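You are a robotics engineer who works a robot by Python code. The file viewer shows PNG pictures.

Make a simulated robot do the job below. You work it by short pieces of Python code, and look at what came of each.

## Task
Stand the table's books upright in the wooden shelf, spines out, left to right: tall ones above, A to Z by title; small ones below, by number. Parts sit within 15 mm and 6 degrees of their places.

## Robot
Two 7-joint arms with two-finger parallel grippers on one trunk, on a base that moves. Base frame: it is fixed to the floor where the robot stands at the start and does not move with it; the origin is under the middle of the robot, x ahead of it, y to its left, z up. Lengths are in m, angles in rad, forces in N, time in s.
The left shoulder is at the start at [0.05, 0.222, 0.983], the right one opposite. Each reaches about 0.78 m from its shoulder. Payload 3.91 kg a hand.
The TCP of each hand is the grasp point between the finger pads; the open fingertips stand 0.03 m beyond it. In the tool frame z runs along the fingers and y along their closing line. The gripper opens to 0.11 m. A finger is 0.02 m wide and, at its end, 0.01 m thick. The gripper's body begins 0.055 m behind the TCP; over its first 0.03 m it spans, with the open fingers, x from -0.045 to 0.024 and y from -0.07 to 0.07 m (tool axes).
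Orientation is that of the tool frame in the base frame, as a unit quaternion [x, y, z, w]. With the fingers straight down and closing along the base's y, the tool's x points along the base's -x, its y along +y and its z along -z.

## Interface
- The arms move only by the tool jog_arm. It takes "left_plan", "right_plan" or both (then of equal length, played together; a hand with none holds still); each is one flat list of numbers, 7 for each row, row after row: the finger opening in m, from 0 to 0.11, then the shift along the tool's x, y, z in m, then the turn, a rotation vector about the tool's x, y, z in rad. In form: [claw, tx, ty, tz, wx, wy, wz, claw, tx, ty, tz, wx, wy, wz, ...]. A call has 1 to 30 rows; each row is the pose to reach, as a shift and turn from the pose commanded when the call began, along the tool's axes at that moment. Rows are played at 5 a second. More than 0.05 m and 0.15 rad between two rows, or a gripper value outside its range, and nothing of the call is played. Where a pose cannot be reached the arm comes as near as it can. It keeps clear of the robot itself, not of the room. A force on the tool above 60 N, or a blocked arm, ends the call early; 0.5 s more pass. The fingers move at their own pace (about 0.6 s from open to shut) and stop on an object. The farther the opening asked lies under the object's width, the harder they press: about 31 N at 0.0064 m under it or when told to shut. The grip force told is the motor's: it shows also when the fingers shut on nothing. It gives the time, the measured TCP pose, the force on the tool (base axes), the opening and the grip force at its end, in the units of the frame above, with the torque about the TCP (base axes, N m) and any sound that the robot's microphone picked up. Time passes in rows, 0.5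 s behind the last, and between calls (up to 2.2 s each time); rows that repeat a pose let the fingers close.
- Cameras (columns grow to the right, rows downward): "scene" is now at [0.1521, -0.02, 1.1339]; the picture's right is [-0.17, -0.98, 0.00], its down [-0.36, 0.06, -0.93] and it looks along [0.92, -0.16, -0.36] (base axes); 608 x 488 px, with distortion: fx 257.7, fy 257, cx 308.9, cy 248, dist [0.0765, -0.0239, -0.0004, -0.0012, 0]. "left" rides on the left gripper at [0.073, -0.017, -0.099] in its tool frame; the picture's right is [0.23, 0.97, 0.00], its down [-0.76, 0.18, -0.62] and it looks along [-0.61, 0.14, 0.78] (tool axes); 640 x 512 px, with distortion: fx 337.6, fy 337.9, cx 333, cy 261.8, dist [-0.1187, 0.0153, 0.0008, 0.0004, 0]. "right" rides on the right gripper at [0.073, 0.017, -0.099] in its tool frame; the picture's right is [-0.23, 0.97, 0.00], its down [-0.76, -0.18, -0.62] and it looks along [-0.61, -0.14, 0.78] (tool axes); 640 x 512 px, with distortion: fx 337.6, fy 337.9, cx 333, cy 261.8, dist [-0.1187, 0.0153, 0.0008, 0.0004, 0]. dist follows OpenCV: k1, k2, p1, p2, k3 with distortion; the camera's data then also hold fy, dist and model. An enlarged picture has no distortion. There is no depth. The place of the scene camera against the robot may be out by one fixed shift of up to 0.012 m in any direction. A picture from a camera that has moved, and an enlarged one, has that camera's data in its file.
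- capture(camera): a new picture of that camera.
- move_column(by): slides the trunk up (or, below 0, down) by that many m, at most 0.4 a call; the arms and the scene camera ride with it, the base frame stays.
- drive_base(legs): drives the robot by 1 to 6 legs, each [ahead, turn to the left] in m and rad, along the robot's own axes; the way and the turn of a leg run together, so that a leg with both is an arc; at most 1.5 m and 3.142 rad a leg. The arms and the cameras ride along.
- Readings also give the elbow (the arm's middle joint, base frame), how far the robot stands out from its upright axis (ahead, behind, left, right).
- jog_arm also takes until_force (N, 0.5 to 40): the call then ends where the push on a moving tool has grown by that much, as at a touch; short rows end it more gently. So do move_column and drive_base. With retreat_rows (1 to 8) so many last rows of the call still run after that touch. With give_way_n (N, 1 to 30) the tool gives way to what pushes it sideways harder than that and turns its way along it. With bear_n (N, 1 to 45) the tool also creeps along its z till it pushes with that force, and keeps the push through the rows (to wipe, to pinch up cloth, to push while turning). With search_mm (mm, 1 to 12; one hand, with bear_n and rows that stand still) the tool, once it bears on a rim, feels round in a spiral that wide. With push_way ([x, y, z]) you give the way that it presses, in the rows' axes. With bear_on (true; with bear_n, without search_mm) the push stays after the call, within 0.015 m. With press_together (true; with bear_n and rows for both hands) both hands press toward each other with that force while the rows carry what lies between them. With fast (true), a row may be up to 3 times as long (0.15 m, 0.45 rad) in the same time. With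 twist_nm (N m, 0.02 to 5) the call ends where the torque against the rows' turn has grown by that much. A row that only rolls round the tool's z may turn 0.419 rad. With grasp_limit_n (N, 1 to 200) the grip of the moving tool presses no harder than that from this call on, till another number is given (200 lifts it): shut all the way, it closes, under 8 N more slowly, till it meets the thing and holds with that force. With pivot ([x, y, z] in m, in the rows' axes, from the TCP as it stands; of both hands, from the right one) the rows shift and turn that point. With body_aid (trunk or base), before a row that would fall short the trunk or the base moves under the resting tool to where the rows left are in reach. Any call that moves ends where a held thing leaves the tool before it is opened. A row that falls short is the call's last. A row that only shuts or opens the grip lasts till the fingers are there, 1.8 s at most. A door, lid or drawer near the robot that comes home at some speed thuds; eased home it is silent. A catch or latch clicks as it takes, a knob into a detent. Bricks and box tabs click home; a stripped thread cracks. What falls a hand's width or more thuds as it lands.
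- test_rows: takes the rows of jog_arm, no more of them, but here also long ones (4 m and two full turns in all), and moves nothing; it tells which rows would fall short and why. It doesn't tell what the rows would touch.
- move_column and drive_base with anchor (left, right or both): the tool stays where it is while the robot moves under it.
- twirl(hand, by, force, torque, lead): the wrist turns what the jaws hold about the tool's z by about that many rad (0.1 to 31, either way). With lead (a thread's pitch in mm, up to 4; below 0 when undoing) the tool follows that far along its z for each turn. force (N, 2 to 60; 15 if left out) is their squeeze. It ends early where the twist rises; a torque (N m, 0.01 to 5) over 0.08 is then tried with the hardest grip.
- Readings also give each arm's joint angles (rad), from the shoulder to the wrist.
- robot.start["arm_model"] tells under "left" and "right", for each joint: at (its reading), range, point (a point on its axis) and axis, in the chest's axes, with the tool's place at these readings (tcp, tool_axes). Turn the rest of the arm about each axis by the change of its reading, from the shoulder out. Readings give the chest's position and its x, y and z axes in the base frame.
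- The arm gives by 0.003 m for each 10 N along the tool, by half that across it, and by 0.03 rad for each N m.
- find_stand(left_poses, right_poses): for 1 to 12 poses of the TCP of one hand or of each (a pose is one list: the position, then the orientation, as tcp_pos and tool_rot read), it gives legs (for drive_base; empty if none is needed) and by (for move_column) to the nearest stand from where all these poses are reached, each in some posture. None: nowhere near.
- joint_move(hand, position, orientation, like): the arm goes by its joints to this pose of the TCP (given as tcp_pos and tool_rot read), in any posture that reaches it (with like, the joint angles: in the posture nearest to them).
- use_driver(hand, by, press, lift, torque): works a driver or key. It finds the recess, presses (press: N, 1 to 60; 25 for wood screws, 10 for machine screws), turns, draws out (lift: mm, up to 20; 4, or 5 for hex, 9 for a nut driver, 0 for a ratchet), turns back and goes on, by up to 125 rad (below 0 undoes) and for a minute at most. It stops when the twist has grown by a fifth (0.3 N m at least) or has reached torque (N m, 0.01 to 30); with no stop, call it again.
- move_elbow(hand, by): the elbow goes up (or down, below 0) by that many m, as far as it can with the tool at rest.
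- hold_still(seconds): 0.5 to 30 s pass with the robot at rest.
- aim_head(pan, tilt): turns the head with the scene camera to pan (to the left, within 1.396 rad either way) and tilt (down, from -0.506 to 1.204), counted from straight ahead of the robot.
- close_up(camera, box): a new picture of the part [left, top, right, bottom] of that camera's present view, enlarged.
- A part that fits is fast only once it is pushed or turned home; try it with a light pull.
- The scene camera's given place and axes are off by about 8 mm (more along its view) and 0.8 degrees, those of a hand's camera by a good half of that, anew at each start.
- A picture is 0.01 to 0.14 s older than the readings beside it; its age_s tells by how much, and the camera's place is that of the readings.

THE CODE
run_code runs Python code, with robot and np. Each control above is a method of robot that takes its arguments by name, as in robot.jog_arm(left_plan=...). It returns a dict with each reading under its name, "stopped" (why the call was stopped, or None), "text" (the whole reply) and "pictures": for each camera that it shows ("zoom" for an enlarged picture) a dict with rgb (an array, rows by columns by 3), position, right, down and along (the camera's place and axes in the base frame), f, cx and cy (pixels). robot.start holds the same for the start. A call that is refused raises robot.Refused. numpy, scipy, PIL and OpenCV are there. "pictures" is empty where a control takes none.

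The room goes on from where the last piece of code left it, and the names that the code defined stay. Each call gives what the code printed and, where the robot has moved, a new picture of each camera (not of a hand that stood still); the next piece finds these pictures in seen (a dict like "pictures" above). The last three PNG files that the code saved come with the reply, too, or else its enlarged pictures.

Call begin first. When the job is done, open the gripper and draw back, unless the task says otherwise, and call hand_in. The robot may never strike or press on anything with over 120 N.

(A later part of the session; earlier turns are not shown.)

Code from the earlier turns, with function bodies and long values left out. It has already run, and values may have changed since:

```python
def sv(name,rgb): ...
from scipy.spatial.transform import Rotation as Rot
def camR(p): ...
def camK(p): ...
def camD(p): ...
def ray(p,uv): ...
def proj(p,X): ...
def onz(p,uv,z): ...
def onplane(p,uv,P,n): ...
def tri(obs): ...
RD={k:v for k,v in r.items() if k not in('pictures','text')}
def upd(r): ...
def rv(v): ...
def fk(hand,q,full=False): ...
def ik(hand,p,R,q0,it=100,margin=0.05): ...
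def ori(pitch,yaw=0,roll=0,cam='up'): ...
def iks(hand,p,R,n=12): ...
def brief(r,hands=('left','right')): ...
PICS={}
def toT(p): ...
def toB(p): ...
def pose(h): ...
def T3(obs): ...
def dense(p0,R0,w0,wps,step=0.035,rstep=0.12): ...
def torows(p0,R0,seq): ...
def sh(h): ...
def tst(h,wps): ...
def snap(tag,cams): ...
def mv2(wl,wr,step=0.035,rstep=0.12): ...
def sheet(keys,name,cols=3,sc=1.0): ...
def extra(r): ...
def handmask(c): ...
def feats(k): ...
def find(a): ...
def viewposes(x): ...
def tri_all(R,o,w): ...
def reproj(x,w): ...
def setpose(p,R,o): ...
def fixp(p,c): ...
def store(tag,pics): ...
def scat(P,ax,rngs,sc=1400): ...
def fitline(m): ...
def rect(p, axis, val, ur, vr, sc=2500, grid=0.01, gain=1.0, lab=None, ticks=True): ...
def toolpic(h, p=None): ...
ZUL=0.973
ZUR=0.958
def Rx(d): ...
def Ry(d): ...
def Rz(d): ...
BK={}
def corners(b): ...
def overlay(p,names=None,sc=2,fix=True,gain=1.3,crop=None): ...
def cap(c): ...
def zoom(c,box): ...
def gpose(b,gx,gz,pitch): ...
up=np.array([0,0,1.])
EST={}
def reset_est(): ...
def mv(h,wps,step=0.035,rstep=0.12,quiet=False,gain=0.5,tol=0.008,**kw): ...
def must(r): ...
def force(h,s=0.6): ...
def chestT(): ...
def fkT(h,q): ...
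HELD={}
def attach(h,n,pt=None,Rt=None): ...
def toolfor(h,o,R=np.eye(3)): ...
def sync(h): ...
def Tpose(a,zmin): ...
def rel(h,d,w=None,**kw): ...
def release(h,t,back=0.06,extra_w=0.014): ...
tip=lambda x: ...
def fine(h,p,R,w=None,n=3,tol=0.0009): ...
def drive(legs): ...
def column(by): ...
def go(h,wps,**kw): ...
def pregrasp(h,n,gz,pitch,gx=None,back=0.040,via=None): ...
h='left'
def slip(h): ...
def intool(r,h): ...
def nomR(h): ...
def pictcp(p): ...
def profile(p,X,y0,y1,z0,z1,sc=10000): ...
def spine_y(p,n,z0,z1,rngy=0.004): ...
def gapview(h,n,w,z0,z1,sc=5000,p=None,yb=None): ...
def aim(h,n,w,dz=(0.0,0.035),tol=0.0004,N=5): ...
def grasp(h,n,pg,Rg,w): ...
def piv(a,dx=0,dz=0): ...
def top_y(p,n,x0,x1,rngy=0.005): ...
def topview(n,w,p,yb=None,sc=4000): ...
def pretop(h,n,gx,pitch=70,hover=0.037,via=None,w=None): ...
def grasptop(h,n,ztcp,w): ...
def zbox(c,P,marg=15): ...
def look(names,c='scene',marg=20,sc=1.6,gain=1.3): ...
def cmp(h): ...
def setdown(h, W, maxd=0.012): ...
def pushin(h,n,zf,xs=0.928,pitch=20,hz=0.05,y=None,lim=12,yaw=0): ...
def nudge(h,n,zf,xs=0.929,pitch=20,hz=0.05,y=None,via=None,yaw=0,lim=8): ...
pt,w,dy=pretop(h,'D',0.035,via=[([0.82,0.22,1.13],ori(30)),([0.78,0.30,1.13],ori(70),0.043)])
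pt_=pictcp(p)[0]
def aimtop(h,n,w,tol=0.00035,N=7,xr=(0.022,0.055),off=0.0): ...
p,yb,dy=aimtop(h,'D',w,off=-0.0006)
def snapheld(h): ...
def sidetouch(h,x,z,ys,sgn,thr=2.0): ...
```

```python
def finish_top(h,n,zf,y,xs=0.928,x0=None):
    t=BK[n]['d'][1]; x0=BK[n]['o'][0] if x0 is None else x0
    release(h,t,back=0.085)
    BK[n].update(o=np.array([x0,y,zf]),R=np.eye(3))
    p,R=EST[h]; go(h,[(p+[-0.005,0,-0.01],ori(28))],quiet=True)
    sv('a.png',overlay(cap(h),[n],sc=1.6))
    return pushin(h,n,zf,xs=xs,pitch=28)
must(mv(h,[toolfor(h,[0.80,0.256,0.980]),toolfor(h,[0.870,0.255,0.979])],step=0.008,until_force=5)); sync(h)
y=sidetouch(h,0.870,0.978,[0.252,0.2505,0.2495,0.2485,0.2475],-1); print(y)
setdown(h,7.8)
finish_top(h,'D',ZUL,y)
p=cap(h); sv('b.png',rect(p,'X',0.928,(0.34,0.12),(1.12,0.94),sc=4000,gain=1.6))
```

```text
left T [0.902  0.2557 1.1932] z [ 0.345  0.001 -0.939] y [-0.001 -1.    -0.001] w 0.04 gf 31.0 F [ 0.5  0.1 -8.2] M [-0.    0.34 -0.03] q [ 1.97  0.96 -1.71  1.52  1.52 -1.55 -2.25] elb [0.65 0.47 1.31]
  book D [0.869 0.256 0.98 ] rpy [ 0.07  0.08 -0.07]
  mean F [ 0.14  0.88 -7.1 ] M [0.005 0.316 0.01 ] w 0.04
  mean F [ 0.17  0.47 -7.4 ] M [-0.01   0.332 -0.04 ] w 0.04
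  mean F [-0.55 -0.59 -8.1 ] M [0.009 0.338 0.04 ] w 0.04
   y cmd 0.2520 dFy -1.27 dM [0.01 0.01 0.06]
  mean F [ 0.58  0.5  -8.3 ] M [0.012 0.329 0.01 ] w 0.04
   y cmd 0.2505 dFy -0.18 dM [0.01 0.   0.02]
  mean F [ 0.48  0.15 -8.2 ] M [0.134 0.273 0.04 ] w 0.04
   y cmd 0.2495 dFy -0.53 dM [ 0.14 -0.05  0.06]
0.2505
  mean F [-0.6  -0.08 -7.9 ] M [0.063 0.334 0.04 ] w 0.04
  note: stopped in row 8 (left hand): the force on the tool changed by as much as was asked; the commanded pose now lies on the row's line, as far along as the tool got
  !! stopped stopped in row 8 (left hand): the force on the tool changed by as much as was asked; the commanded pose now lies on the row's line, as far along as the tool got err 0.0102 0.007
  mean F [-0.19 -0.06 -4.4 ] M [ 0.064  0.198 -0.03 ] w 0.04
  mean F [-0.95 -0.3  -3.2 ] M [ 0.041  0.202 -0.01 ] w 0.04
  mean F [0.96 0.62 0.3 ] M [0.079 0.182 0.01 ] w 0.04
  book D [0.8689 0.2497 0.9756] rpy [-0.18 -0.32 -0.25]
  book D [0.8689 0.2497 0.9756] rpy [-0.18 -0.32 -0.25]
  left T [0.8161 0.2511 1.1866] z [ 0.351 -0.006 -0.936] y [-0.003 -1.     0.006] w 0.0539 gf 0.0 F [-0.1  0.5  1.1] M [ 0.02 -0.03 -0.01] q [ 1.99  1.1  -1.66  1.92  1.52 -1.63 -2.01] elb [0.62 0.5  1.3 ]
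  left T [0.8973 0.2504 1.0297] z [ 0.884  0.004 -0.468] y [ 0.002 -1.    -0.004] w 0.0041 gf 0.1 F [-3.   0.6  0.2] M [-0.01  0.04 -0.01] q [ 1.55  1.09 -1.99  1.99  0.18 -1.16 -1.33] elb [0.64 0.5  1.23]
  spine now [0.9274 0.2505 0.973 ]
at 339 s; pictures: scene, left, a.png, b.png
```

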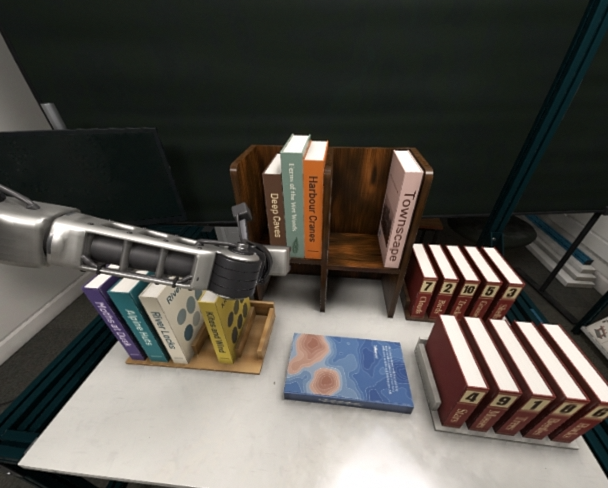

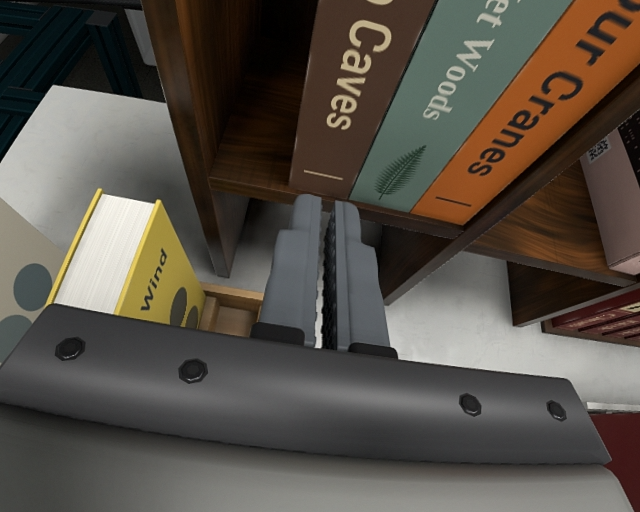

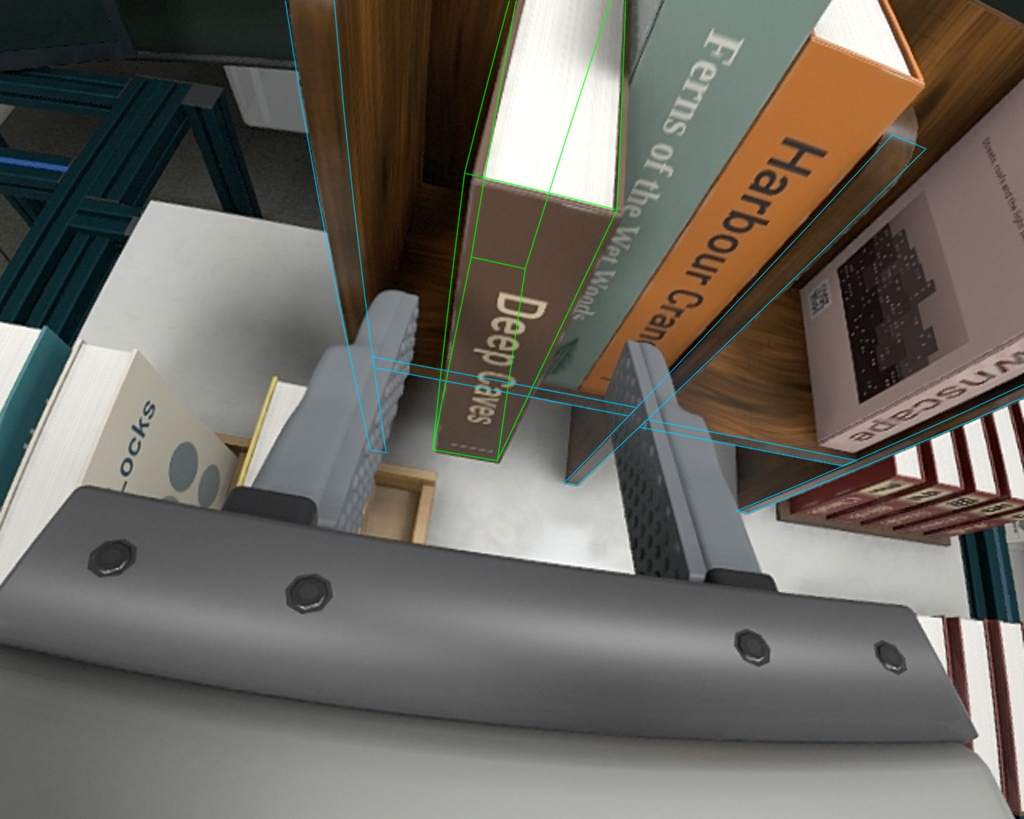

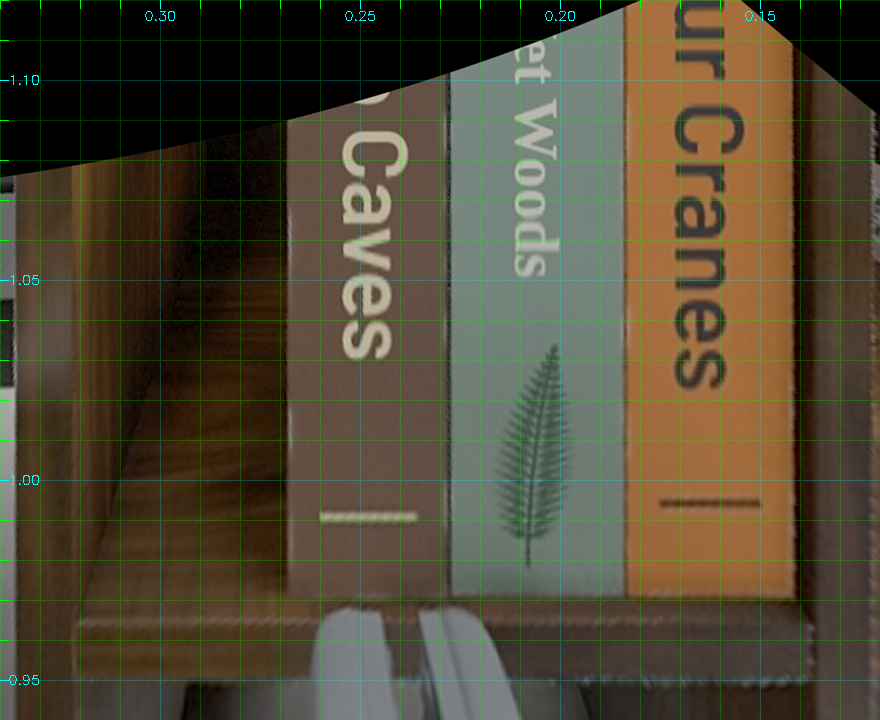

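```python
BK['D']['o'][1]=0.2483; BK['F']['o'][1]=0.2058; BK['H']['o'][1]=0.1628
BK['K'].update(o=np.array([0.742,0.3495,0.790]),d=(0.148,0.034,0.209))
p,R=EST[h]
pt,w,dy=pretop(h,'K',0.035,w=0.044,via=[([0.81,0.25,1.13],ori(35)),([0.78,0.33,1.13],ori(70),0.044)])
```

```text
aim K dy 0.0011 pages 0.0290 y 0.3497
  aim K dy 0.0001 pages 0.0290 y 0.3503
at 343 s; pictures: scene, left, a.png
```

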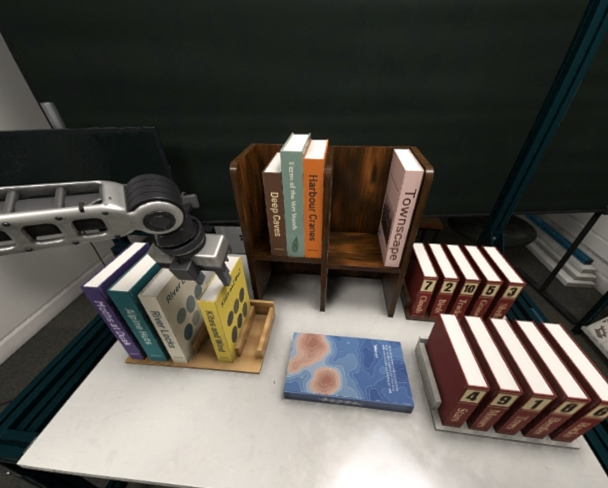

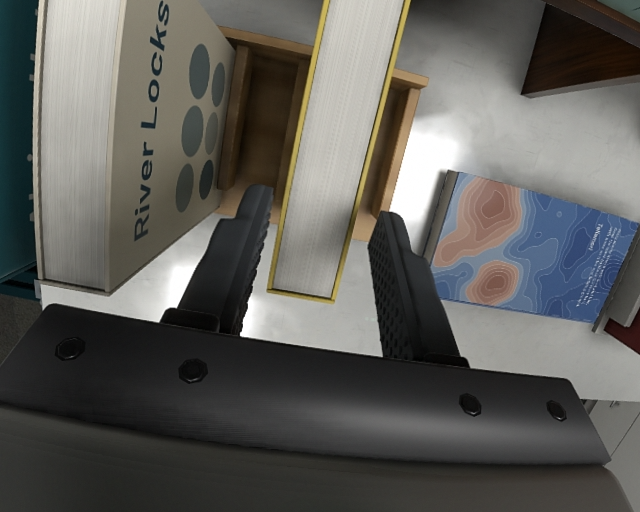

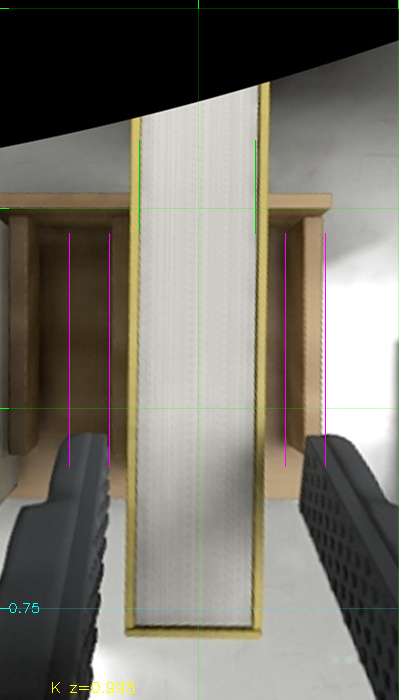

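```python
BK['K']['o'][0]=0.743
grasptop(h,'K',0.991,w); snapheld(h)
must(rel(h,[-0.003,0,0.012],step=0.004)); force(h); sync(h)
go(h,[toolfor(h,[0.738,0.35,0.88]),toolfor(h,[0.74,0.33,0.97]),toolfor(h,[0.755,0.10,0.972])],step=0.025); sync(h)
go(h,[toolfor(h,[0.762,0.102,0.966])],quiet=True); sync(h)
sv('a.png',look(['K','H']))
```

```text
left T [0.7799 0.3509 0.9921] z [ 0.338 -0.005 -0.941] y [-0.008 -1.     0.003] w 0.0349 gf 30.9 F [ 0.6  0.6 -0.1] M [0.04 0.04 0.02] q [ 1.66  1.51 -1.92  2.13  1.13 -1.17 -2.06] elb [0.54 0.57 1.24]
  left T [0.7758 0.3514 1.004 ] z [ 0.337 -0.004 -0.941] y [-0.002 -1.     0.004] w 0.0349 gf 30.9 F [-0.3  1.  -5.9] M [0.11 0.28 0.05] q [ 1.68  1.52 -1.9   2.15  1.14 -1.21 -2.06] elb [0.54 0.58 1.24]
  mean F [ 0.53  1.64 -6.1 ] M [0.118 0.226 0.04 ] w 0.0349
  book K [0.7406 0.3507 0.8025] rpy [-0.22  0.1  -0.1 ]
  left T [0.7903 0.0988 1.1726] z [ 0.343 -0.001 -0.939] y [ 0.    -1.     0.001] w 0.0349 gf 30.6 F [ 0.5 -0.2 -6.7] M [0.01 0.23 0.03] q [ 1.96  0.64 -1.7   1.79  1.55 -1.58 -1.67] elb [0.68 0.38 1.34]
  book K [0.7563 0.0985 0.971 ] rpy [-0.07 -0.24  0.02]
  book K [0.7651 0.103  0.9646] rpy [-0.07 -0.24  0.02]
at 354 s; pictures: scene, left, a.png
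```

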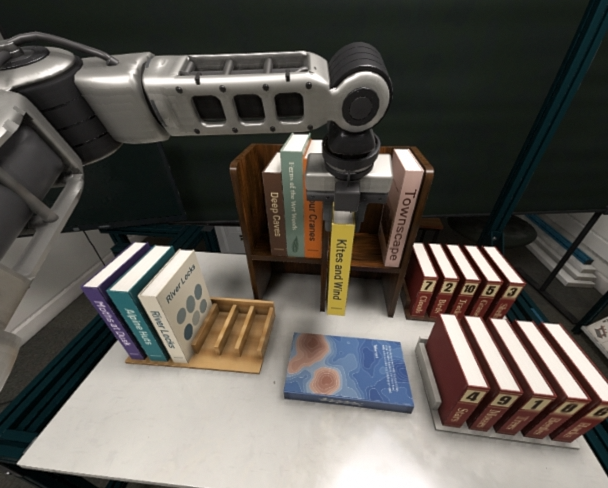

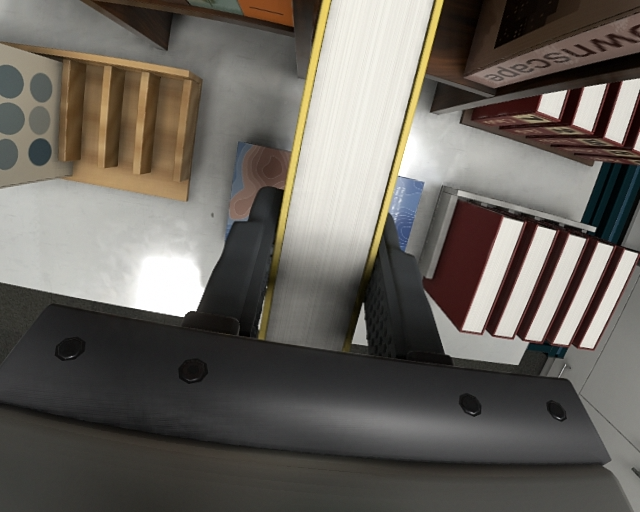

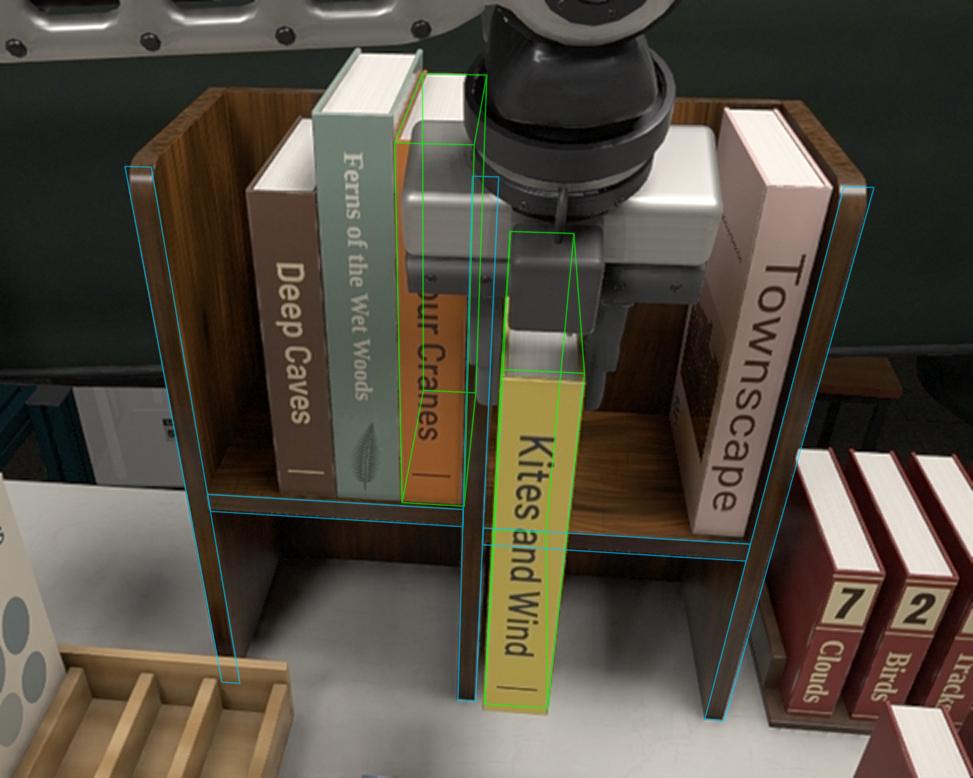

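```python
BK['K']['d']=(0.148,0.0347,0.209)
def xspine(h,xt=0.9025): return xt-(toolfor(h,[0,0,0])[0][0])
xs_=xspine(h); print(xs_)
must(mv(h,[toolfor(h,[0.80,0.103,0.966]),toolfor(h,[xs_,0.104,0.965])],step=0.008,until_force=5)); sync(h)
y=sidetouch(h,xs_,0.964,[0.1075,0.109,0.110,0.111,0.112],+1); print(y)
setdown(h,6.5)
finish_top(h,'K',ZUR,y,x0=xs_-0.003)
p=cap(h); sv('b.png',rect(p,'X',0.928,(0.15,-0.07),(1.10,0.93),sc=4000,gain=1.6))
```

```text
0.8676255005158284
  left T [0.9012 0.1046 1.1663] z [ 0.335 -0.    -0.942] y [ 0.001 -1.     0.001] w 0.0349 gf 30.8 F [-0.1 -0.3 -6.5] M [0.03 0.22 0.04] q [ 1.9   0.54 -1.74  1.31  1.53 -1.49 -2.04] elb [0.69 0.35 1.32]
  book K [0.8655 0.1045 0.965 ] rpy [-0.03  0.25  0.05]
  mean F [ 0.11 -0.7  -6.4 ] M [0.01  0.234 0.01 ] w 0.0349
  mean F [-0.05  0.51 -5.7 ] M [0.026 0.249 0.03 ] w 0.0349
  mean F [ 0.06 -0.19 -7.1 ] M [ 0.004  0.221 -0.01 ] w 0.0349
   y cmd 0.1075 dFy -0.10 dM [-0.01 -0.02 -0.03]
  mean F [-0.06  0.19 -5.6 ] M [0.007 0.212 0.03 ] w 0.0349
   y cmd 0.1090 dFy 0.29 dM [-0.01 -0.03  0.01]
  mean F [ 0.32 -0.01 -6.6 ] M [-0.021  0.234 -0.03 ] w 0.0349
   y cmd 0.1100 dFy 0.09 dM [-0.04 -0.01 -0.05]
  mean F [ 0.74  0.97 -5.7 ] M [0.039 0.243 0.04 ] w 0.0349
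   y cmd 0.1110 dFy 1.06 dM [0.02 0.   0.02]
  mean F [-1.59 -2.6  -6.3 ] M [-0.044  0.206 -0.04 ] w 0.0349
   y cmd 0.1120 dFy -2.50 dM [-0.06 -0.04 -0.06]
0.111
  mean F [ 0.31 -0.64 -7.  ] M [-0.012  0.237 -0.04 ] w 0.0349
  note: stopped in row 8 (left hand): the force on the tool changed by as much as was asked; the commanded pose now lies on the row's line, as far along as the tool got
  !! stopped stopped in row 8 (left hand): the force on the tool changed by as much as was asked; the commanded pose now lies on the row's line, as far along as the tool got err 0.0085 0.002
  mean F [ 0.38  0.12 -4.8 ] M [-0.103  0.261 -0.02 ] w 0.0349
  mean F [-0.5   0.26 -3.9 ] M [-0.096  0.274  0.04 ] w 0.0349
  mean F [-1.42  0.18 -0.4 ] M [-0.094  0.233 -0.02 ] w 0.0349
  book K [0.8675 0.1109 0.9602] rpy [ 0.07 -0.33 -0.07]
  book K [0.8675 0.1109 0.9602] rpy [ 0.07 -0.33 -0.07]
  left T [0.8178 0.1099 1.1611] z [ 0.347 -0.001 -0.938] y [-0.001 -1.     0.   ] w 0.0491 gf 0.1 F [0.7 0.2 0. ] M [-0.02  0.02 -0.02] q [ 1.95  0.67 -1.73  1.72  1.52 -1.54 -1.76] elb [0.68 0.39 1.32]
  left T [0.8972 0.1119 1.0132] z [ 0.881  0.003 -0.472] y [ 0.002 -1.    -0.003] w 0.0043 gf 0.1 F [-2.4 -0.6  0.5] M [ 0.01 -0.01 -0.02] q [ 1.64  0.57 -2.13  1.76  0.37 -1.3  -1.11] elb [0.7  0.36 1.25]
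  spine now [0.9273 0.111  0.958 ]
at 388 s; pictures: scene, left, a.png, b.png
```

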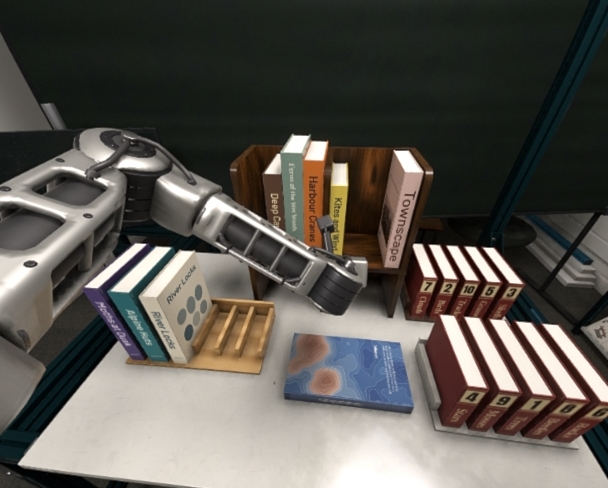

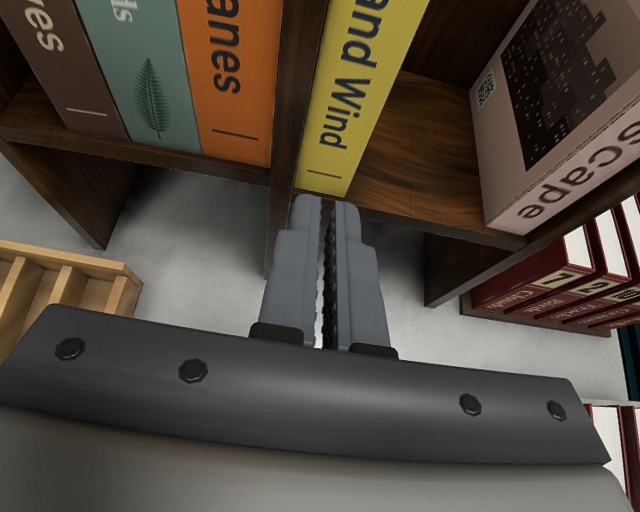

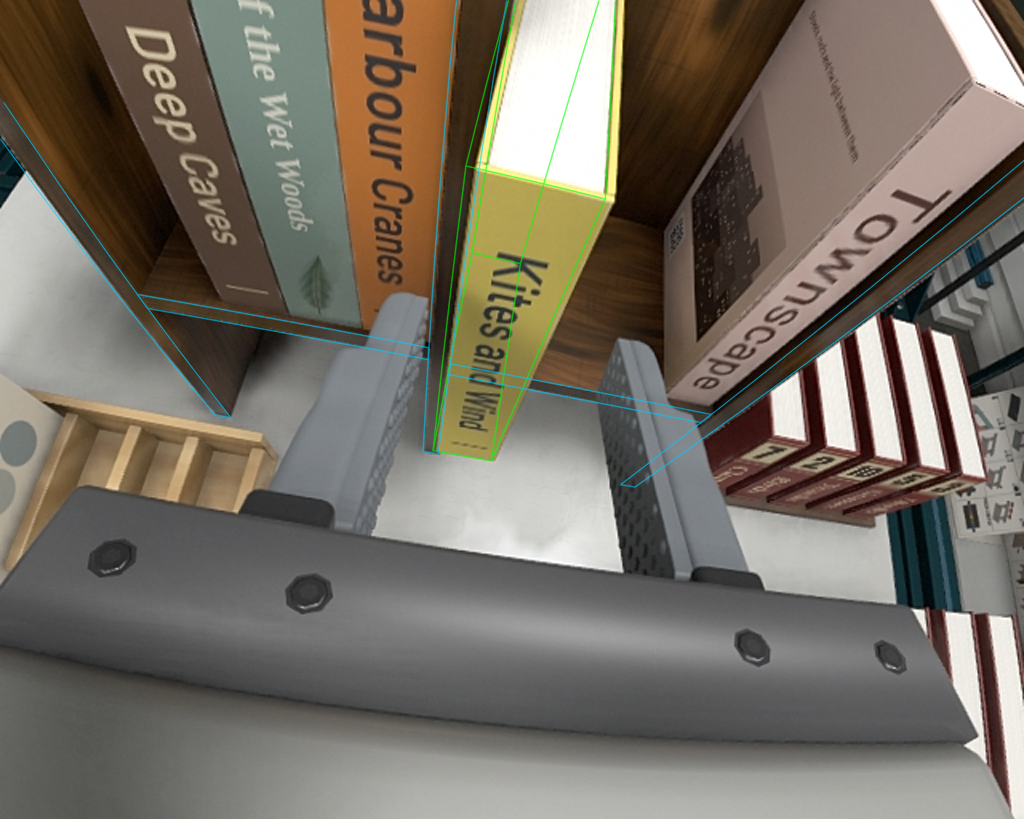

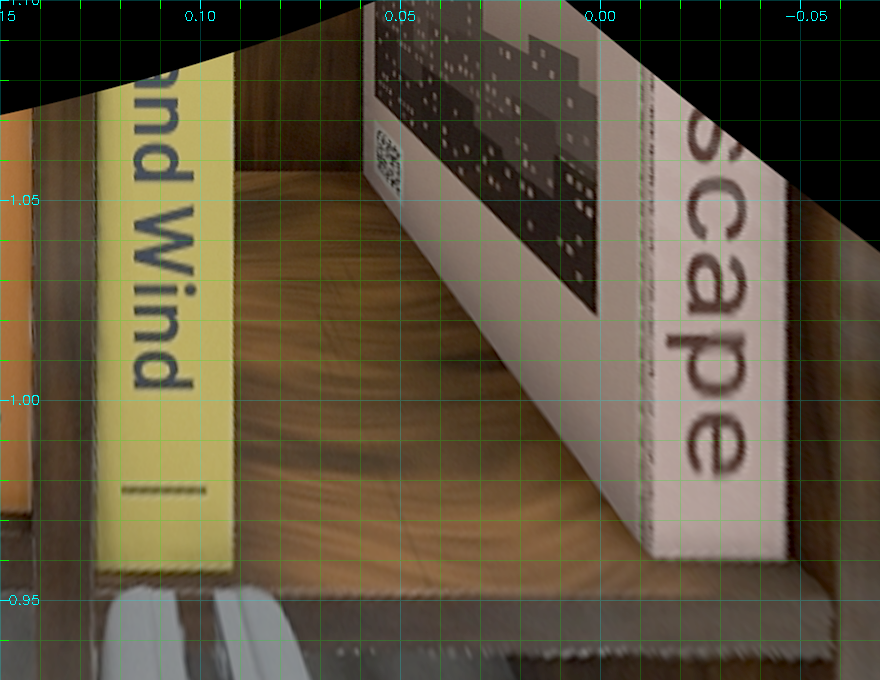

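```python
BK['K']['o'][1]=0.1095; BK['T']['o'][0]=0.930
BK['M']['d']=(0.148,0.033,0.237)
pt,w,dy=pretop(h,'M',0.035,w=0.0375,via=[([0.81,0.13,1.13],ori(35)),([0.78,0.33,1.14],ori(70),0.0375),([0.77,0.55,1.12],ori(70))]); sh(h)
```

```text
aim M dy 0.0017 pages 0.0274 y 0.5588
  aim M dy 0.0005 pages 0.0274 y 0.5596
  aim M dy 0.0003 pages 0.0274 y 0.5595
  left T [0.7688 0.5595 1.0644] z [ 0.341  0.    -0.94 ] y [ 0.008 -1.     0.003] w 0.0376 gf 0.1 F [ 0.8 -0.9 -0.6] M [0.01 0.03 0.01] q [ 2.18  2.   -1.95  1.83  1.31 -1.47 -2.93] elb [0.42 0.6  1.17]
at 394 s; pictures: scene, left, a.png
```

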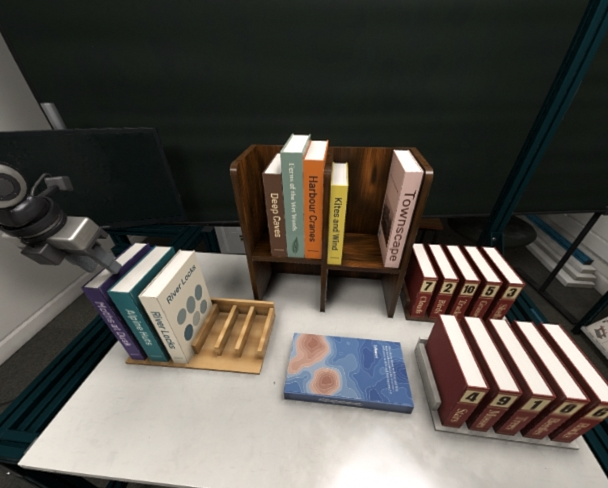

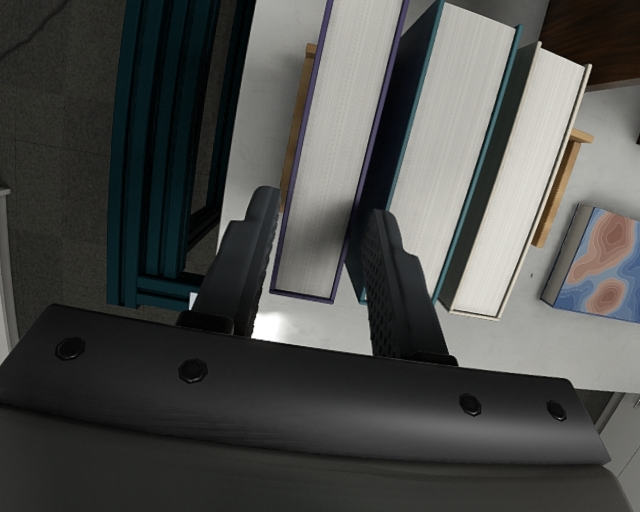

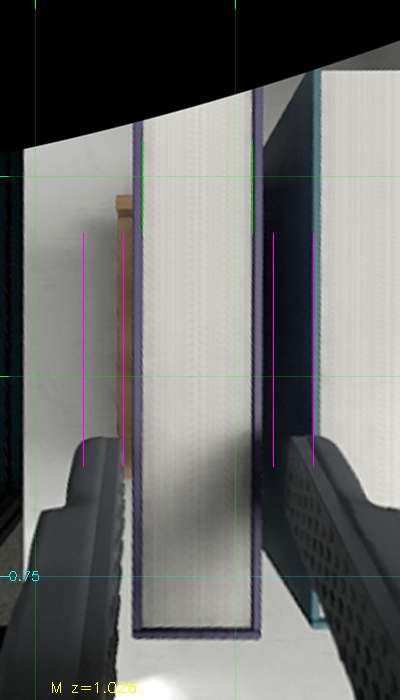

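```python
p,R=EST[h]
t=tst(h,[([p[0],p[1],1.0255],R),([p[0],p[1],1.15],R),([p[0],p[1],1.275],R),([0.78,0.40,1.275],R),([0.79,0.07,1.275],R),([0.80,0.066,1.20],R),([0.9025,0.075,1.20],R)]); print(t)
assert 'every row' in t
must(rel(h,[0,0.0004,0],gain=0,quiet=True))
p,yb,dy=aimtop(h,'M',w,off=0.0003)
grasptop(h,'M',1.0255,w); snapheld(h)
must(rel(h,[0,0,0.012],step=0.004)); force(h); sync(h)
must(rel(h,[0,0,0.03],step=0.008)); force(h); sync(h)
sv('b.png',np.hstack([PICS['g0l']['rgb'],cap(h)['rgb']]))
```

```text
every row is in reach
  aim M dy -0.0004 pages 0.0274 y 0.5603
  aim M dy 0.0004 pages 0.0274 y 0.5611
  aim M dy 0.0004 pages 0.0274 y 0.5610
  aim M dy -0.0004 pages 0.0276 y 0.5598
  aim M dy -0.0005 pages 0.0274 y 0.5598
  aim M dy 0.0005 pages 0.0270 y 0.5601
  aim M dy 0.0006 pages 0.0270 y 0.5601
  left T [0.7684 0.5615 1.0249] z [ 0.343 -0.003 -0.939] y [ 0.    -1.     0.003] w 0.0332 gf 30.7 F [0.8 0.5 0.6] M [ 0.03 -0.06  0.07] q [ 2.16  2.02 -2.05  1.82  1.28 -1.35 -2.94] elb [0.42 0.6  1.17]
  left T [0.7678 0.5623 1.0359] z [ 0.334 -0.005 -0.943] y [-0.002 -1.     0.004] w 0.0332 gf 31.1 F [-0.2  1.1 -5.8] M [ 0.    0.26 -0.01] q [ 2.15  2.   -2.    1.82  1.3  -1.39 -2.94] elb [0.42 0.6  1.17]
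  mean F [ 0.43  0.97 -7.2 ] M [-0.023  0.307  0.01 ] w 0.0332
  book M [0.7329 0.5617 0.8019] rpy [-0.2   0.23 -0.12]
  left T [0.7681 0.5605 1.0684] z [ 0.34  -0.004 -0.941] y [-0.004 -1.     0.003] w 0.0332 gf 31.2 F [-0.2 -0.5 -7.8] M [0.03 0.26 0.  ] q [ 2.17  1.99 -1.93  1.83  1.32 -1.48 -2.94] elb [0.42 0.6  1.17]
  mean F [-0.58 -0.5  -8.2 ] M [0.061 0.239 0.01 ] w 0.0332
  book M [0.7326 0.5599 0.8332] rpy [-0.18  0.23 -0.23]
at 404 s; pictures: scene, left, b.png
```

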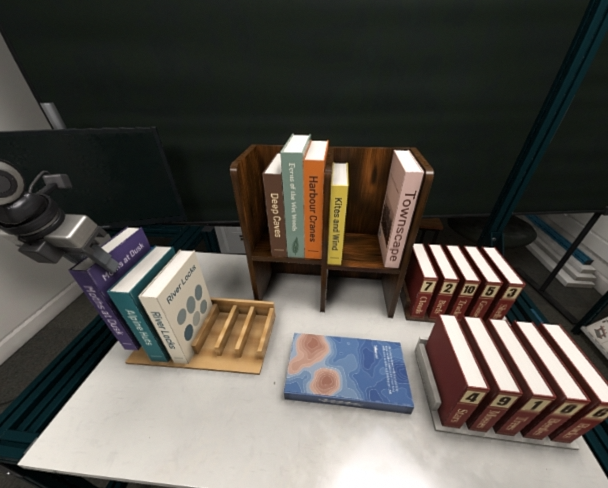

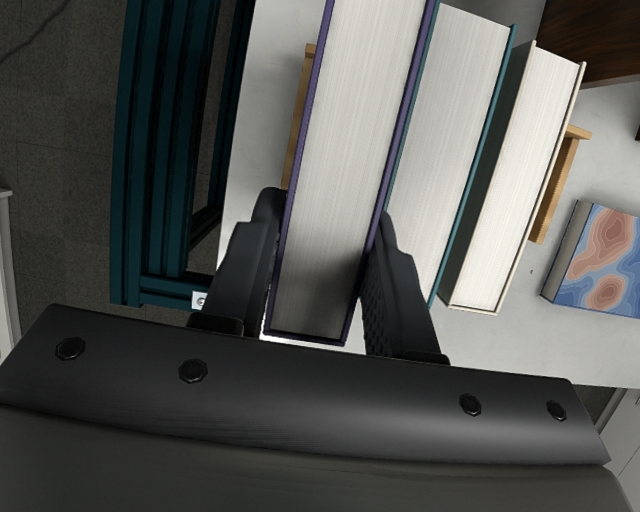

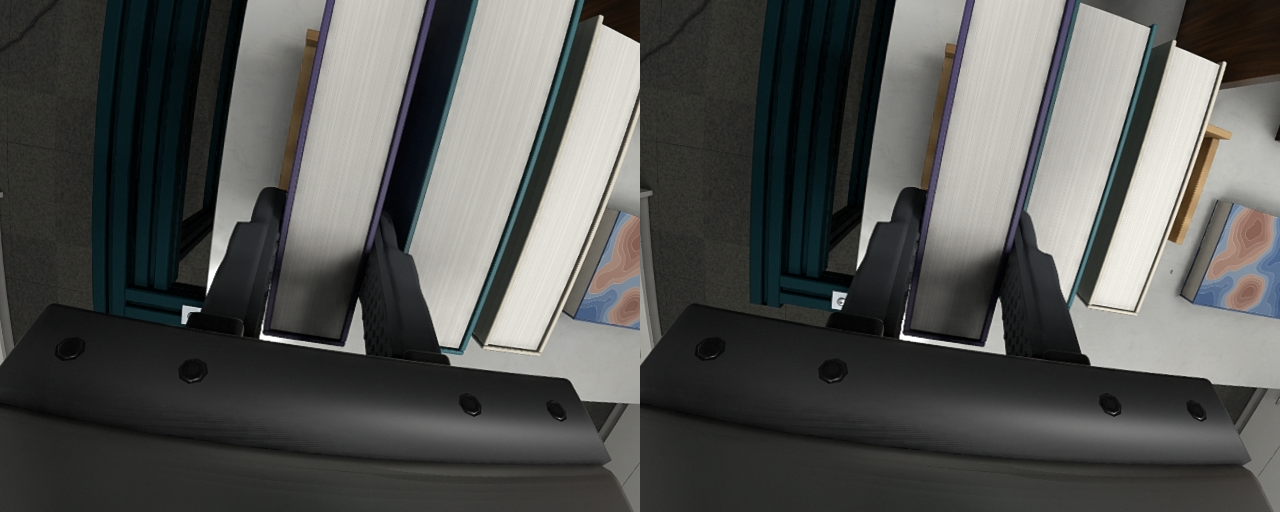

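```python
BK['M']['d']=(0.148,0.0332,0.237)
go(h,[toolfor(h,[0.733,0.561,1.042]),toolfor(h,[0.742,0.36,1.042]),toolfor(h,[0.755,0.066,0.975])],step=0.025); sync(h)
go(h,[toolfor(h,[0.762,0.067,0.967])],quiet=True); sync(h)
sv('a.png',look(['M','K'])); sv('b.png',np.hstack([PICS['g0l']['rgb'],cap(h)['rgb']]))
```

```text
Traceback (most recent call last):
  File "code65", line 3, in <module>
    go(h,[toolfor(h,[0.733,0.561,1.042]),toolfor(h,[0.742,0.36,1.042]),toolfor(h,[0.755,0.066,0.975])],step=0.025); sync(h)
    ~~^^^^^^^^^^^^^^^^^^^^^^^^^^^^^^^^^^^^^^^^^^^^^^^^^^^^^^^^^^^^^^^^^^^^^^^^^^^^^^^^^^^^^^^^^^^^^^^^^^^^^^^^^^^^
  File "code33", line 11, in go
    if 'every row is in reach' not in t: raise RuntimeError('would fall short: '+t)
                                         ^^^^^^^^^^^^^^^^^^^^^^^^^^^^^^^^^^^^^^^^^^
RuntimeError: would fall short: left hand would fall short: row 14 (row 14: joint 1, 2 at its end (1 is at the shoulder); short by 0.021 m and 0.0 rad; another posture of the arm reaches the last pose; with body_aid the robot looks for a place from which the rows are in reach)
at 404 s; pictures: scene
```

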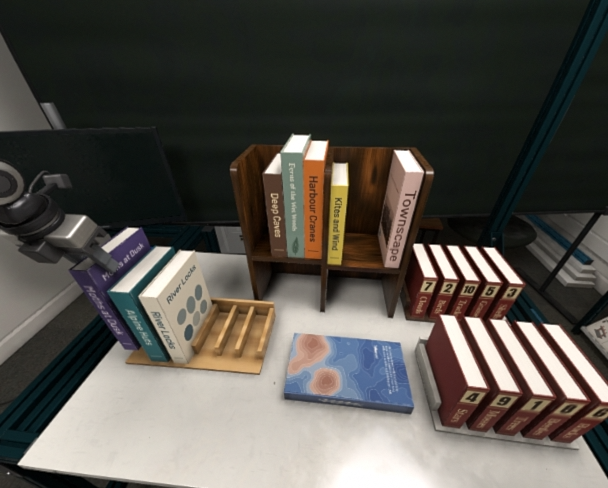

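```python
go(h,[toolfor(h,[0.733,0.561,1.042])],step=0.025)
go(h,[toolfor(h,[0.742,0.37,1.042])],step=0.025)
print(tst(h,[toolfor(h,[0.745,0.25,1.0]),toolfor(h,[0.75,0.15,0.975]),toolfor(h,[0.755,0.066,0.975]),toolfor(h,[0.868,0.075,0.96])]))
```

```text
left T [0.7685 0.5586 1.2764] z [ 0.344  0.004 -0.939] y [ 0.005 -1.    -0.002] w 0.0332 gf 30.6 F [-0.3 -0.5 -7.6] M [-0.01  0.3   0.02] q [ 1.78  1.65 -1.    1.58  1.45 -2.02 -2.93] elb [0.5  0.59 1.25]
  left T [0.777  0.3722 1.2782] z [ 0.345  0.002 -0.939] y [ 0.005 -1.    -0.   ] w 0.0332 gf 30.7 F [-0.4 -0.1 -7.8] M [0.03 0.28 0.02] q [ 0.09  2.02  0.34  1.89  1.89 -1.56 -2.37] elb [0.51 0.56 1.38]
left hand would fall short: row 3, 4 (row 3: joint 2 at its end (1 is at the shoulder); short by 0.021 m and 0.0 rad; another posture of the arm reaches the last pose; with body_aid the robot looks for a place from which the rows are in reach)
at 410 s; pictures: scene, left
```

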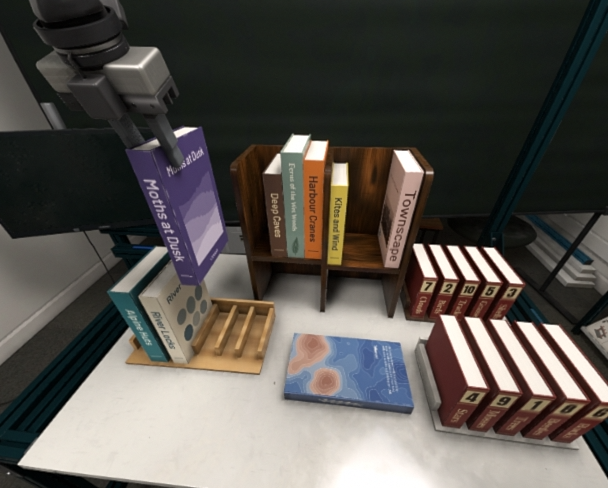

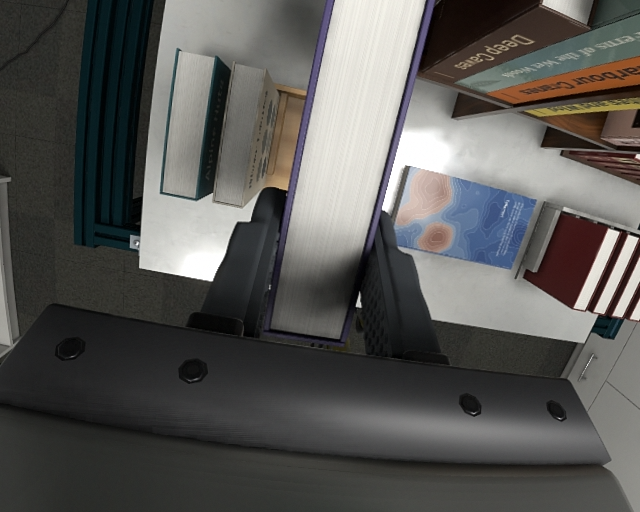

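```python
go(h,[toolfor(h,[0.742,0.35,0.97])],step=0.025)
r=upd(robot.move_elbow(hand=h,by=-0.13)); extra(r); reset_est(); sh(h)
print(tst(h,[toolfor(h,[0.745,0.25,0.975]),toolfor(h,[0.75,0.15,0.975]),toolfor(h,[0.755,0.066,0.975]),toolfor(h,[0.868,0.075,0.96])]))
```

```text
left T [0.7747 0.3483 1.2044] z [ 0.343 -0.002 -0.939] y [-0.005 -1.     0.   ] w 0.0332 gf 31.0 F [-0.1 -0.  -7.2] M [0.05 0.29 0.02] q [ 0.02  1.94  0.27  2.06  1.76 -1.41 -2.23] elb [0.52 0.57 1.36]
  note: left hand out of reach, approached as far as the arm can: row 1
  left T [0.7743 0.3502 1.2023] z [ 0.34   0.001 -0.94 ] y [-0.005 -1.    -0.003] w 0.0332 gf 31.0 F [-0.4 -0.1 -8.1] M [-0.01  0.32  0.  ] q [-1.07  1.7   1.54  2.06  1.56 -1.76 -2.2 ] elb [0.55 0.57 1.27]
left hand would fall short: row 3, 4 (row 3: joint 2 at its end (1 is at the shoulder); short by 0.021 m and 0.0 rad; another posture of the arm reaches the last pose; with body_aid the robot looks for a place from which the rows are in reach)
at 413 s; pictures: scene, left
```

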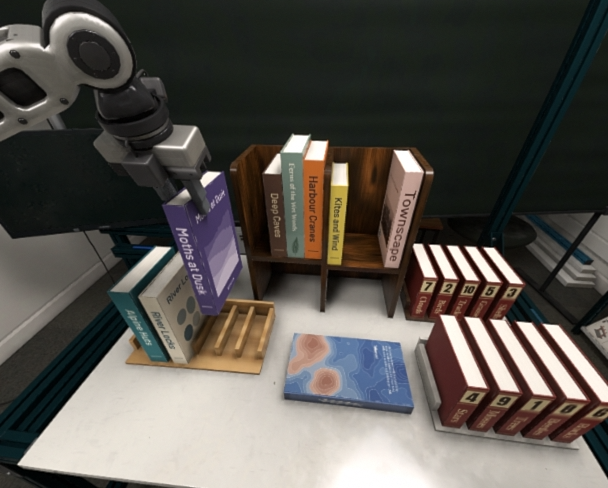

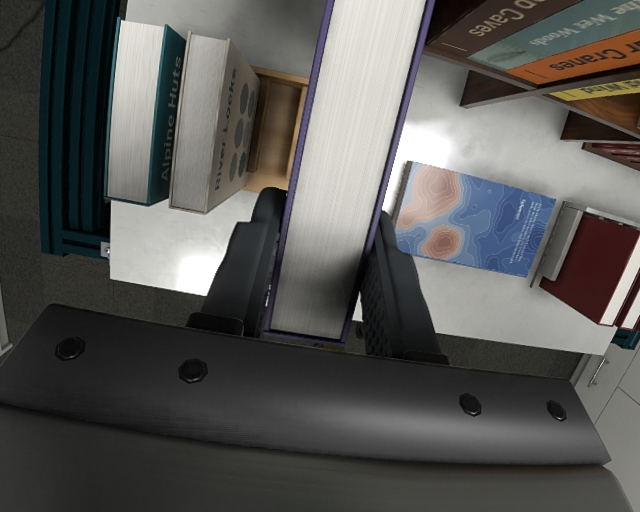

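```python
q=np.array(RD['left_joint angles']); pc,Rc=fk('left',q)
q2,ok=ik('left',pc,Rc,[q[0]+np.pi,np.pi-q[1],q[2]-np.pi,*q[3:]]); print(q2,ok)
p0_,R0_,_=fkT('left',q)
for s in np.linspace(0,1,9):
    p_,R_,pts=fkT('left',q+(q2-q)*s); print((p_-p0_).round(3),np.degrees(Rot.from_matrix(R_@R0_.T).as_rotvec()).round(1),pts[3].round(2))
```

```text
[ 2.0756  1.4386 -1.6036  2.065   1.562  -1.756  -2.197 ] True
[0. 0. 0.] [ 0.  0. -0.] [0.56 0.57 1.27]
[-0.002  0.02   0.003] [ 0.7 -0.4  3.1] [0.54 0.58 1.27]
[-0.005  0.035  0.001] [-0.1 -0.2  5.6] [0.53 0.58 1.27]
[-0.008  0.042 -0.005] [-1.7  0.5  6.8] [0.52 0.58 1.26]
[-0.008  0.039 -0.012] [-3.4  1.3  6.6] [0.53 0.58 1.25]
[-0.006  0.029 -0.016] [-4.5  1.8  5.2] [0.53 0.58 1.25]
[-0.004  0.016 -0.015] [-4.4  1.8  3. ] [0.54 0.58 1.25]
[-0.002  0.004 -0.01 ] [-2.8  1.2  1. ] [0.55 0.57 1.25]
[-0.  0. -0.] [-0.  0.  0.] [0.56 0.57 1.27]
at 413 s; pictures: none, as the robot has not moved
```

```python
go(h,[toolfor(h,[0.73,0.315,0.97])],step=0.025)
r=upd(robot.move_elbow(hand=h,by=-0.02)); reset_est(); sh(h)
def simflip(h,q2guess):
    q=np.array(RD[h+'_joint angles']); pc,Rc=fk(h,q); q2,ok=ik(h,pc,Rc,q2guess(q)); print(q2,ok); n,ot,Rb=HELD[h]; C=[]
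    for s in np.linspace(0,1,17):
        p_,R_,pts=fkT(h,q+(q2-q)*s); C.append(corners(dict(o=p_+R_@ot,R=R_@Rb,d=BK[n]['d'])))
    C=np.vstack(C); print('book sweeps',C.min(0).round(3),C.max(0).round(3)); return q2,C
q2,C=simflip(h,lambda q:[q[0]+np.pi,np.pi-q[1],q[2]-np.pi,*q[3:]])
```

```text
left T [0.7656 0.3149 1.2082] z [ 0.341 -0.002 -0.94 ] y [-0.004 -1.     0.001] w 0.0332 gf 31.3 F [ 0.2 -0.4 -6. ] M [ 0.    0.29 -0.01] q [-0.96  1.8   1.43  2.1   1.6  -1.73 -2.07] elb [0.58 0.55 1.29]
  left T [0.7658 0.3147 1.2094] z [ 0.343  0.002 -0.94 ] y [ 0.005 -1.     0.   ] w 0.0332 gf 30.9 F [-0.3  0.  -7.2] M [ 0.02  0.31 -0.01] q [-1.06  1.8   1.54  2.1   1.59 -1.76 -2.06] elb [0.58 0.56 1.28]
[ 2.0806  1.3456 -1.6006  2.098   1.59   -1.758  -2.063 ] True
book sweeps [0.711 0.285 0.941] [0.881 0.425 1.217]
at 415 s; pictures: scene, left
```

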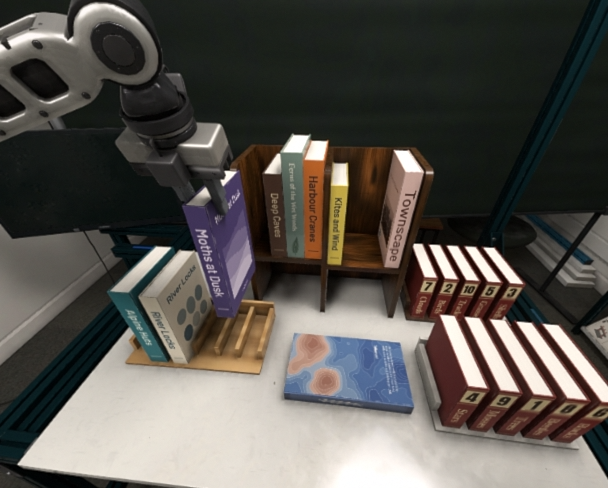

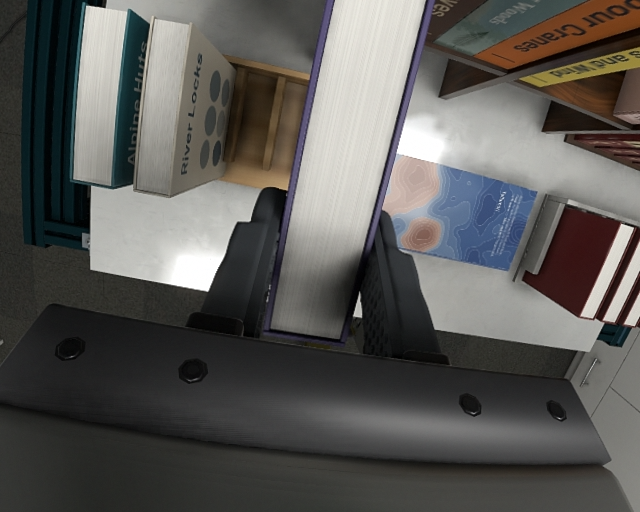

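```python
go(h,[toolfor(h,[0.732,0.3005,0.95]),toolfor(h,[0.732,0.3005,0.865])],step=0.02); sync(h)
must(mv(h,[toolfor(h,[0.732,0.3005,0.796])],step=0.005,until_force=4)); sync(h)
setdown(h,7.3)
p,R=EST[h]
must(mv(h,[(p,R,0.038),(p,R,0.038),(p,R,0.05),(p,R,0.05)],quiet=True,gain=0.3)); HELD.pop(h)
BK['M'].update(o=np.array([0.732,0.3005,0.790]),R=np.eye(3))
go(h,[(p+0.05*up,R)],step=0.015); go(h,[([0.765,0.37,1.17],R)])
r=upd(robot.move_elbow(hand=h,by=-0.1)); reset_est(); sh(h)
q=np.array(RD['left_joint angles']); pc,Rc=fk('left',q)
q2,ok=ik('left',pc,Rc,[q[0]+np.pi,np.pi-q[1],q[2]-np.pi,*q[3:]]); print(q2,ok)
print(np.array([fkT('left',q+(q2-q)*s)[0] for s in np.linspace(0,1,7)]).round(3))
```

```text
left T [0.7665 0.3    1.0972] z [ 0.344  0.002 -0.939] y [-0.003 -1.    -0.004] w 0.0332 gf 31.1 F [-0.3 -0.5 -7.2] M [-0.02  0.27  0.02] q [-0.82  1.79  0.89  2.22  1.4  -1.39 -1.94] elb [0.57 0.56 1.29]
  book M [0.7322 0.301  0.8619] rpy [ 0.21 -0.05 -0.16]
  left T [0.7655 0.2992 1.0306] z [ 0.346  0.003 -0.938] y [-0.003 -1.    -0.004] w 0.0332 gf 30.7 F [ 0.5  0.5 -7.8] M [ 0.01  0.29 -0.05] q [-0.85  1.85  0.64  2.22  1.23 -1.17 -1.83] elb [0.58 0.55 1.29]
  book M [0.7317 0.3002 0.7952] rpy [ 0.22 -0.16 -0.16]
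  mean F [ 0.79 -0.17 -7.1 ] M [-0.043  0.27  -0.01 ] w 0.0332
  note: stopped in row 12 (left hand): the force on the tool changed by as much as was asked; the commanded pose now lies on the row's line, as far along as the tool got
  !! stopped stopped in row 12 (left hand): the force on the tool changed by as much as was asked; the commanded pose now lies on the row's line, as far along as the tool got err 0.0059 0.002
  mean F [ 0.56 -0.77 -6.6 ] M [-0.02   0.298  0.03 ] w 0.0332
  mean F [-0.69  0.52 -7.4 ] M [-0.008  0.291  0.   ] w 0.0332
  mean F [-0.35 -0.22 -5.7 ] M [-0.039  0.292 -0.01 ] w 0.0332
  mean F [-0.1  -0.35 -3.6 ] M [-0.027  0.253  0.02 ] w 0.0332
  mean F [ 1.26 -0.02  1.8 ] M [0.053 0.331 0.   ] w 0.0332
  book M [0.7322 0.2985 0.7883] rpy [ 0.  -0.2 -0.2]
  !! stopped None err 0.0089 0.005
Traceback (most recent call last):
  File "code70", line 6, in <module>
    must(mv(h,[(p,R,0.038),(p,R,0.038),(p,R,0.05),(p,R,0.05)],quiet=True,gain=0.3)); HELD.pop(h)
    ~~~~^^^^^^^^^^^^^^^^^^^^^^^^^^^^^^^^^^^^^^^^^^^^^^^^^^^^^^^^^^^^^^^^^^^^^^^^^^^
  File "code20", line 22, in must
    if not r['ok']: raise RuntimeError('move fell short')
                    ^^^^^^^^^^^^^^^^^^^^^^^^^^^^^^^^^^^^^
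RuntimeError: move fell short
at 431 s; pictures: scene, right, left
```

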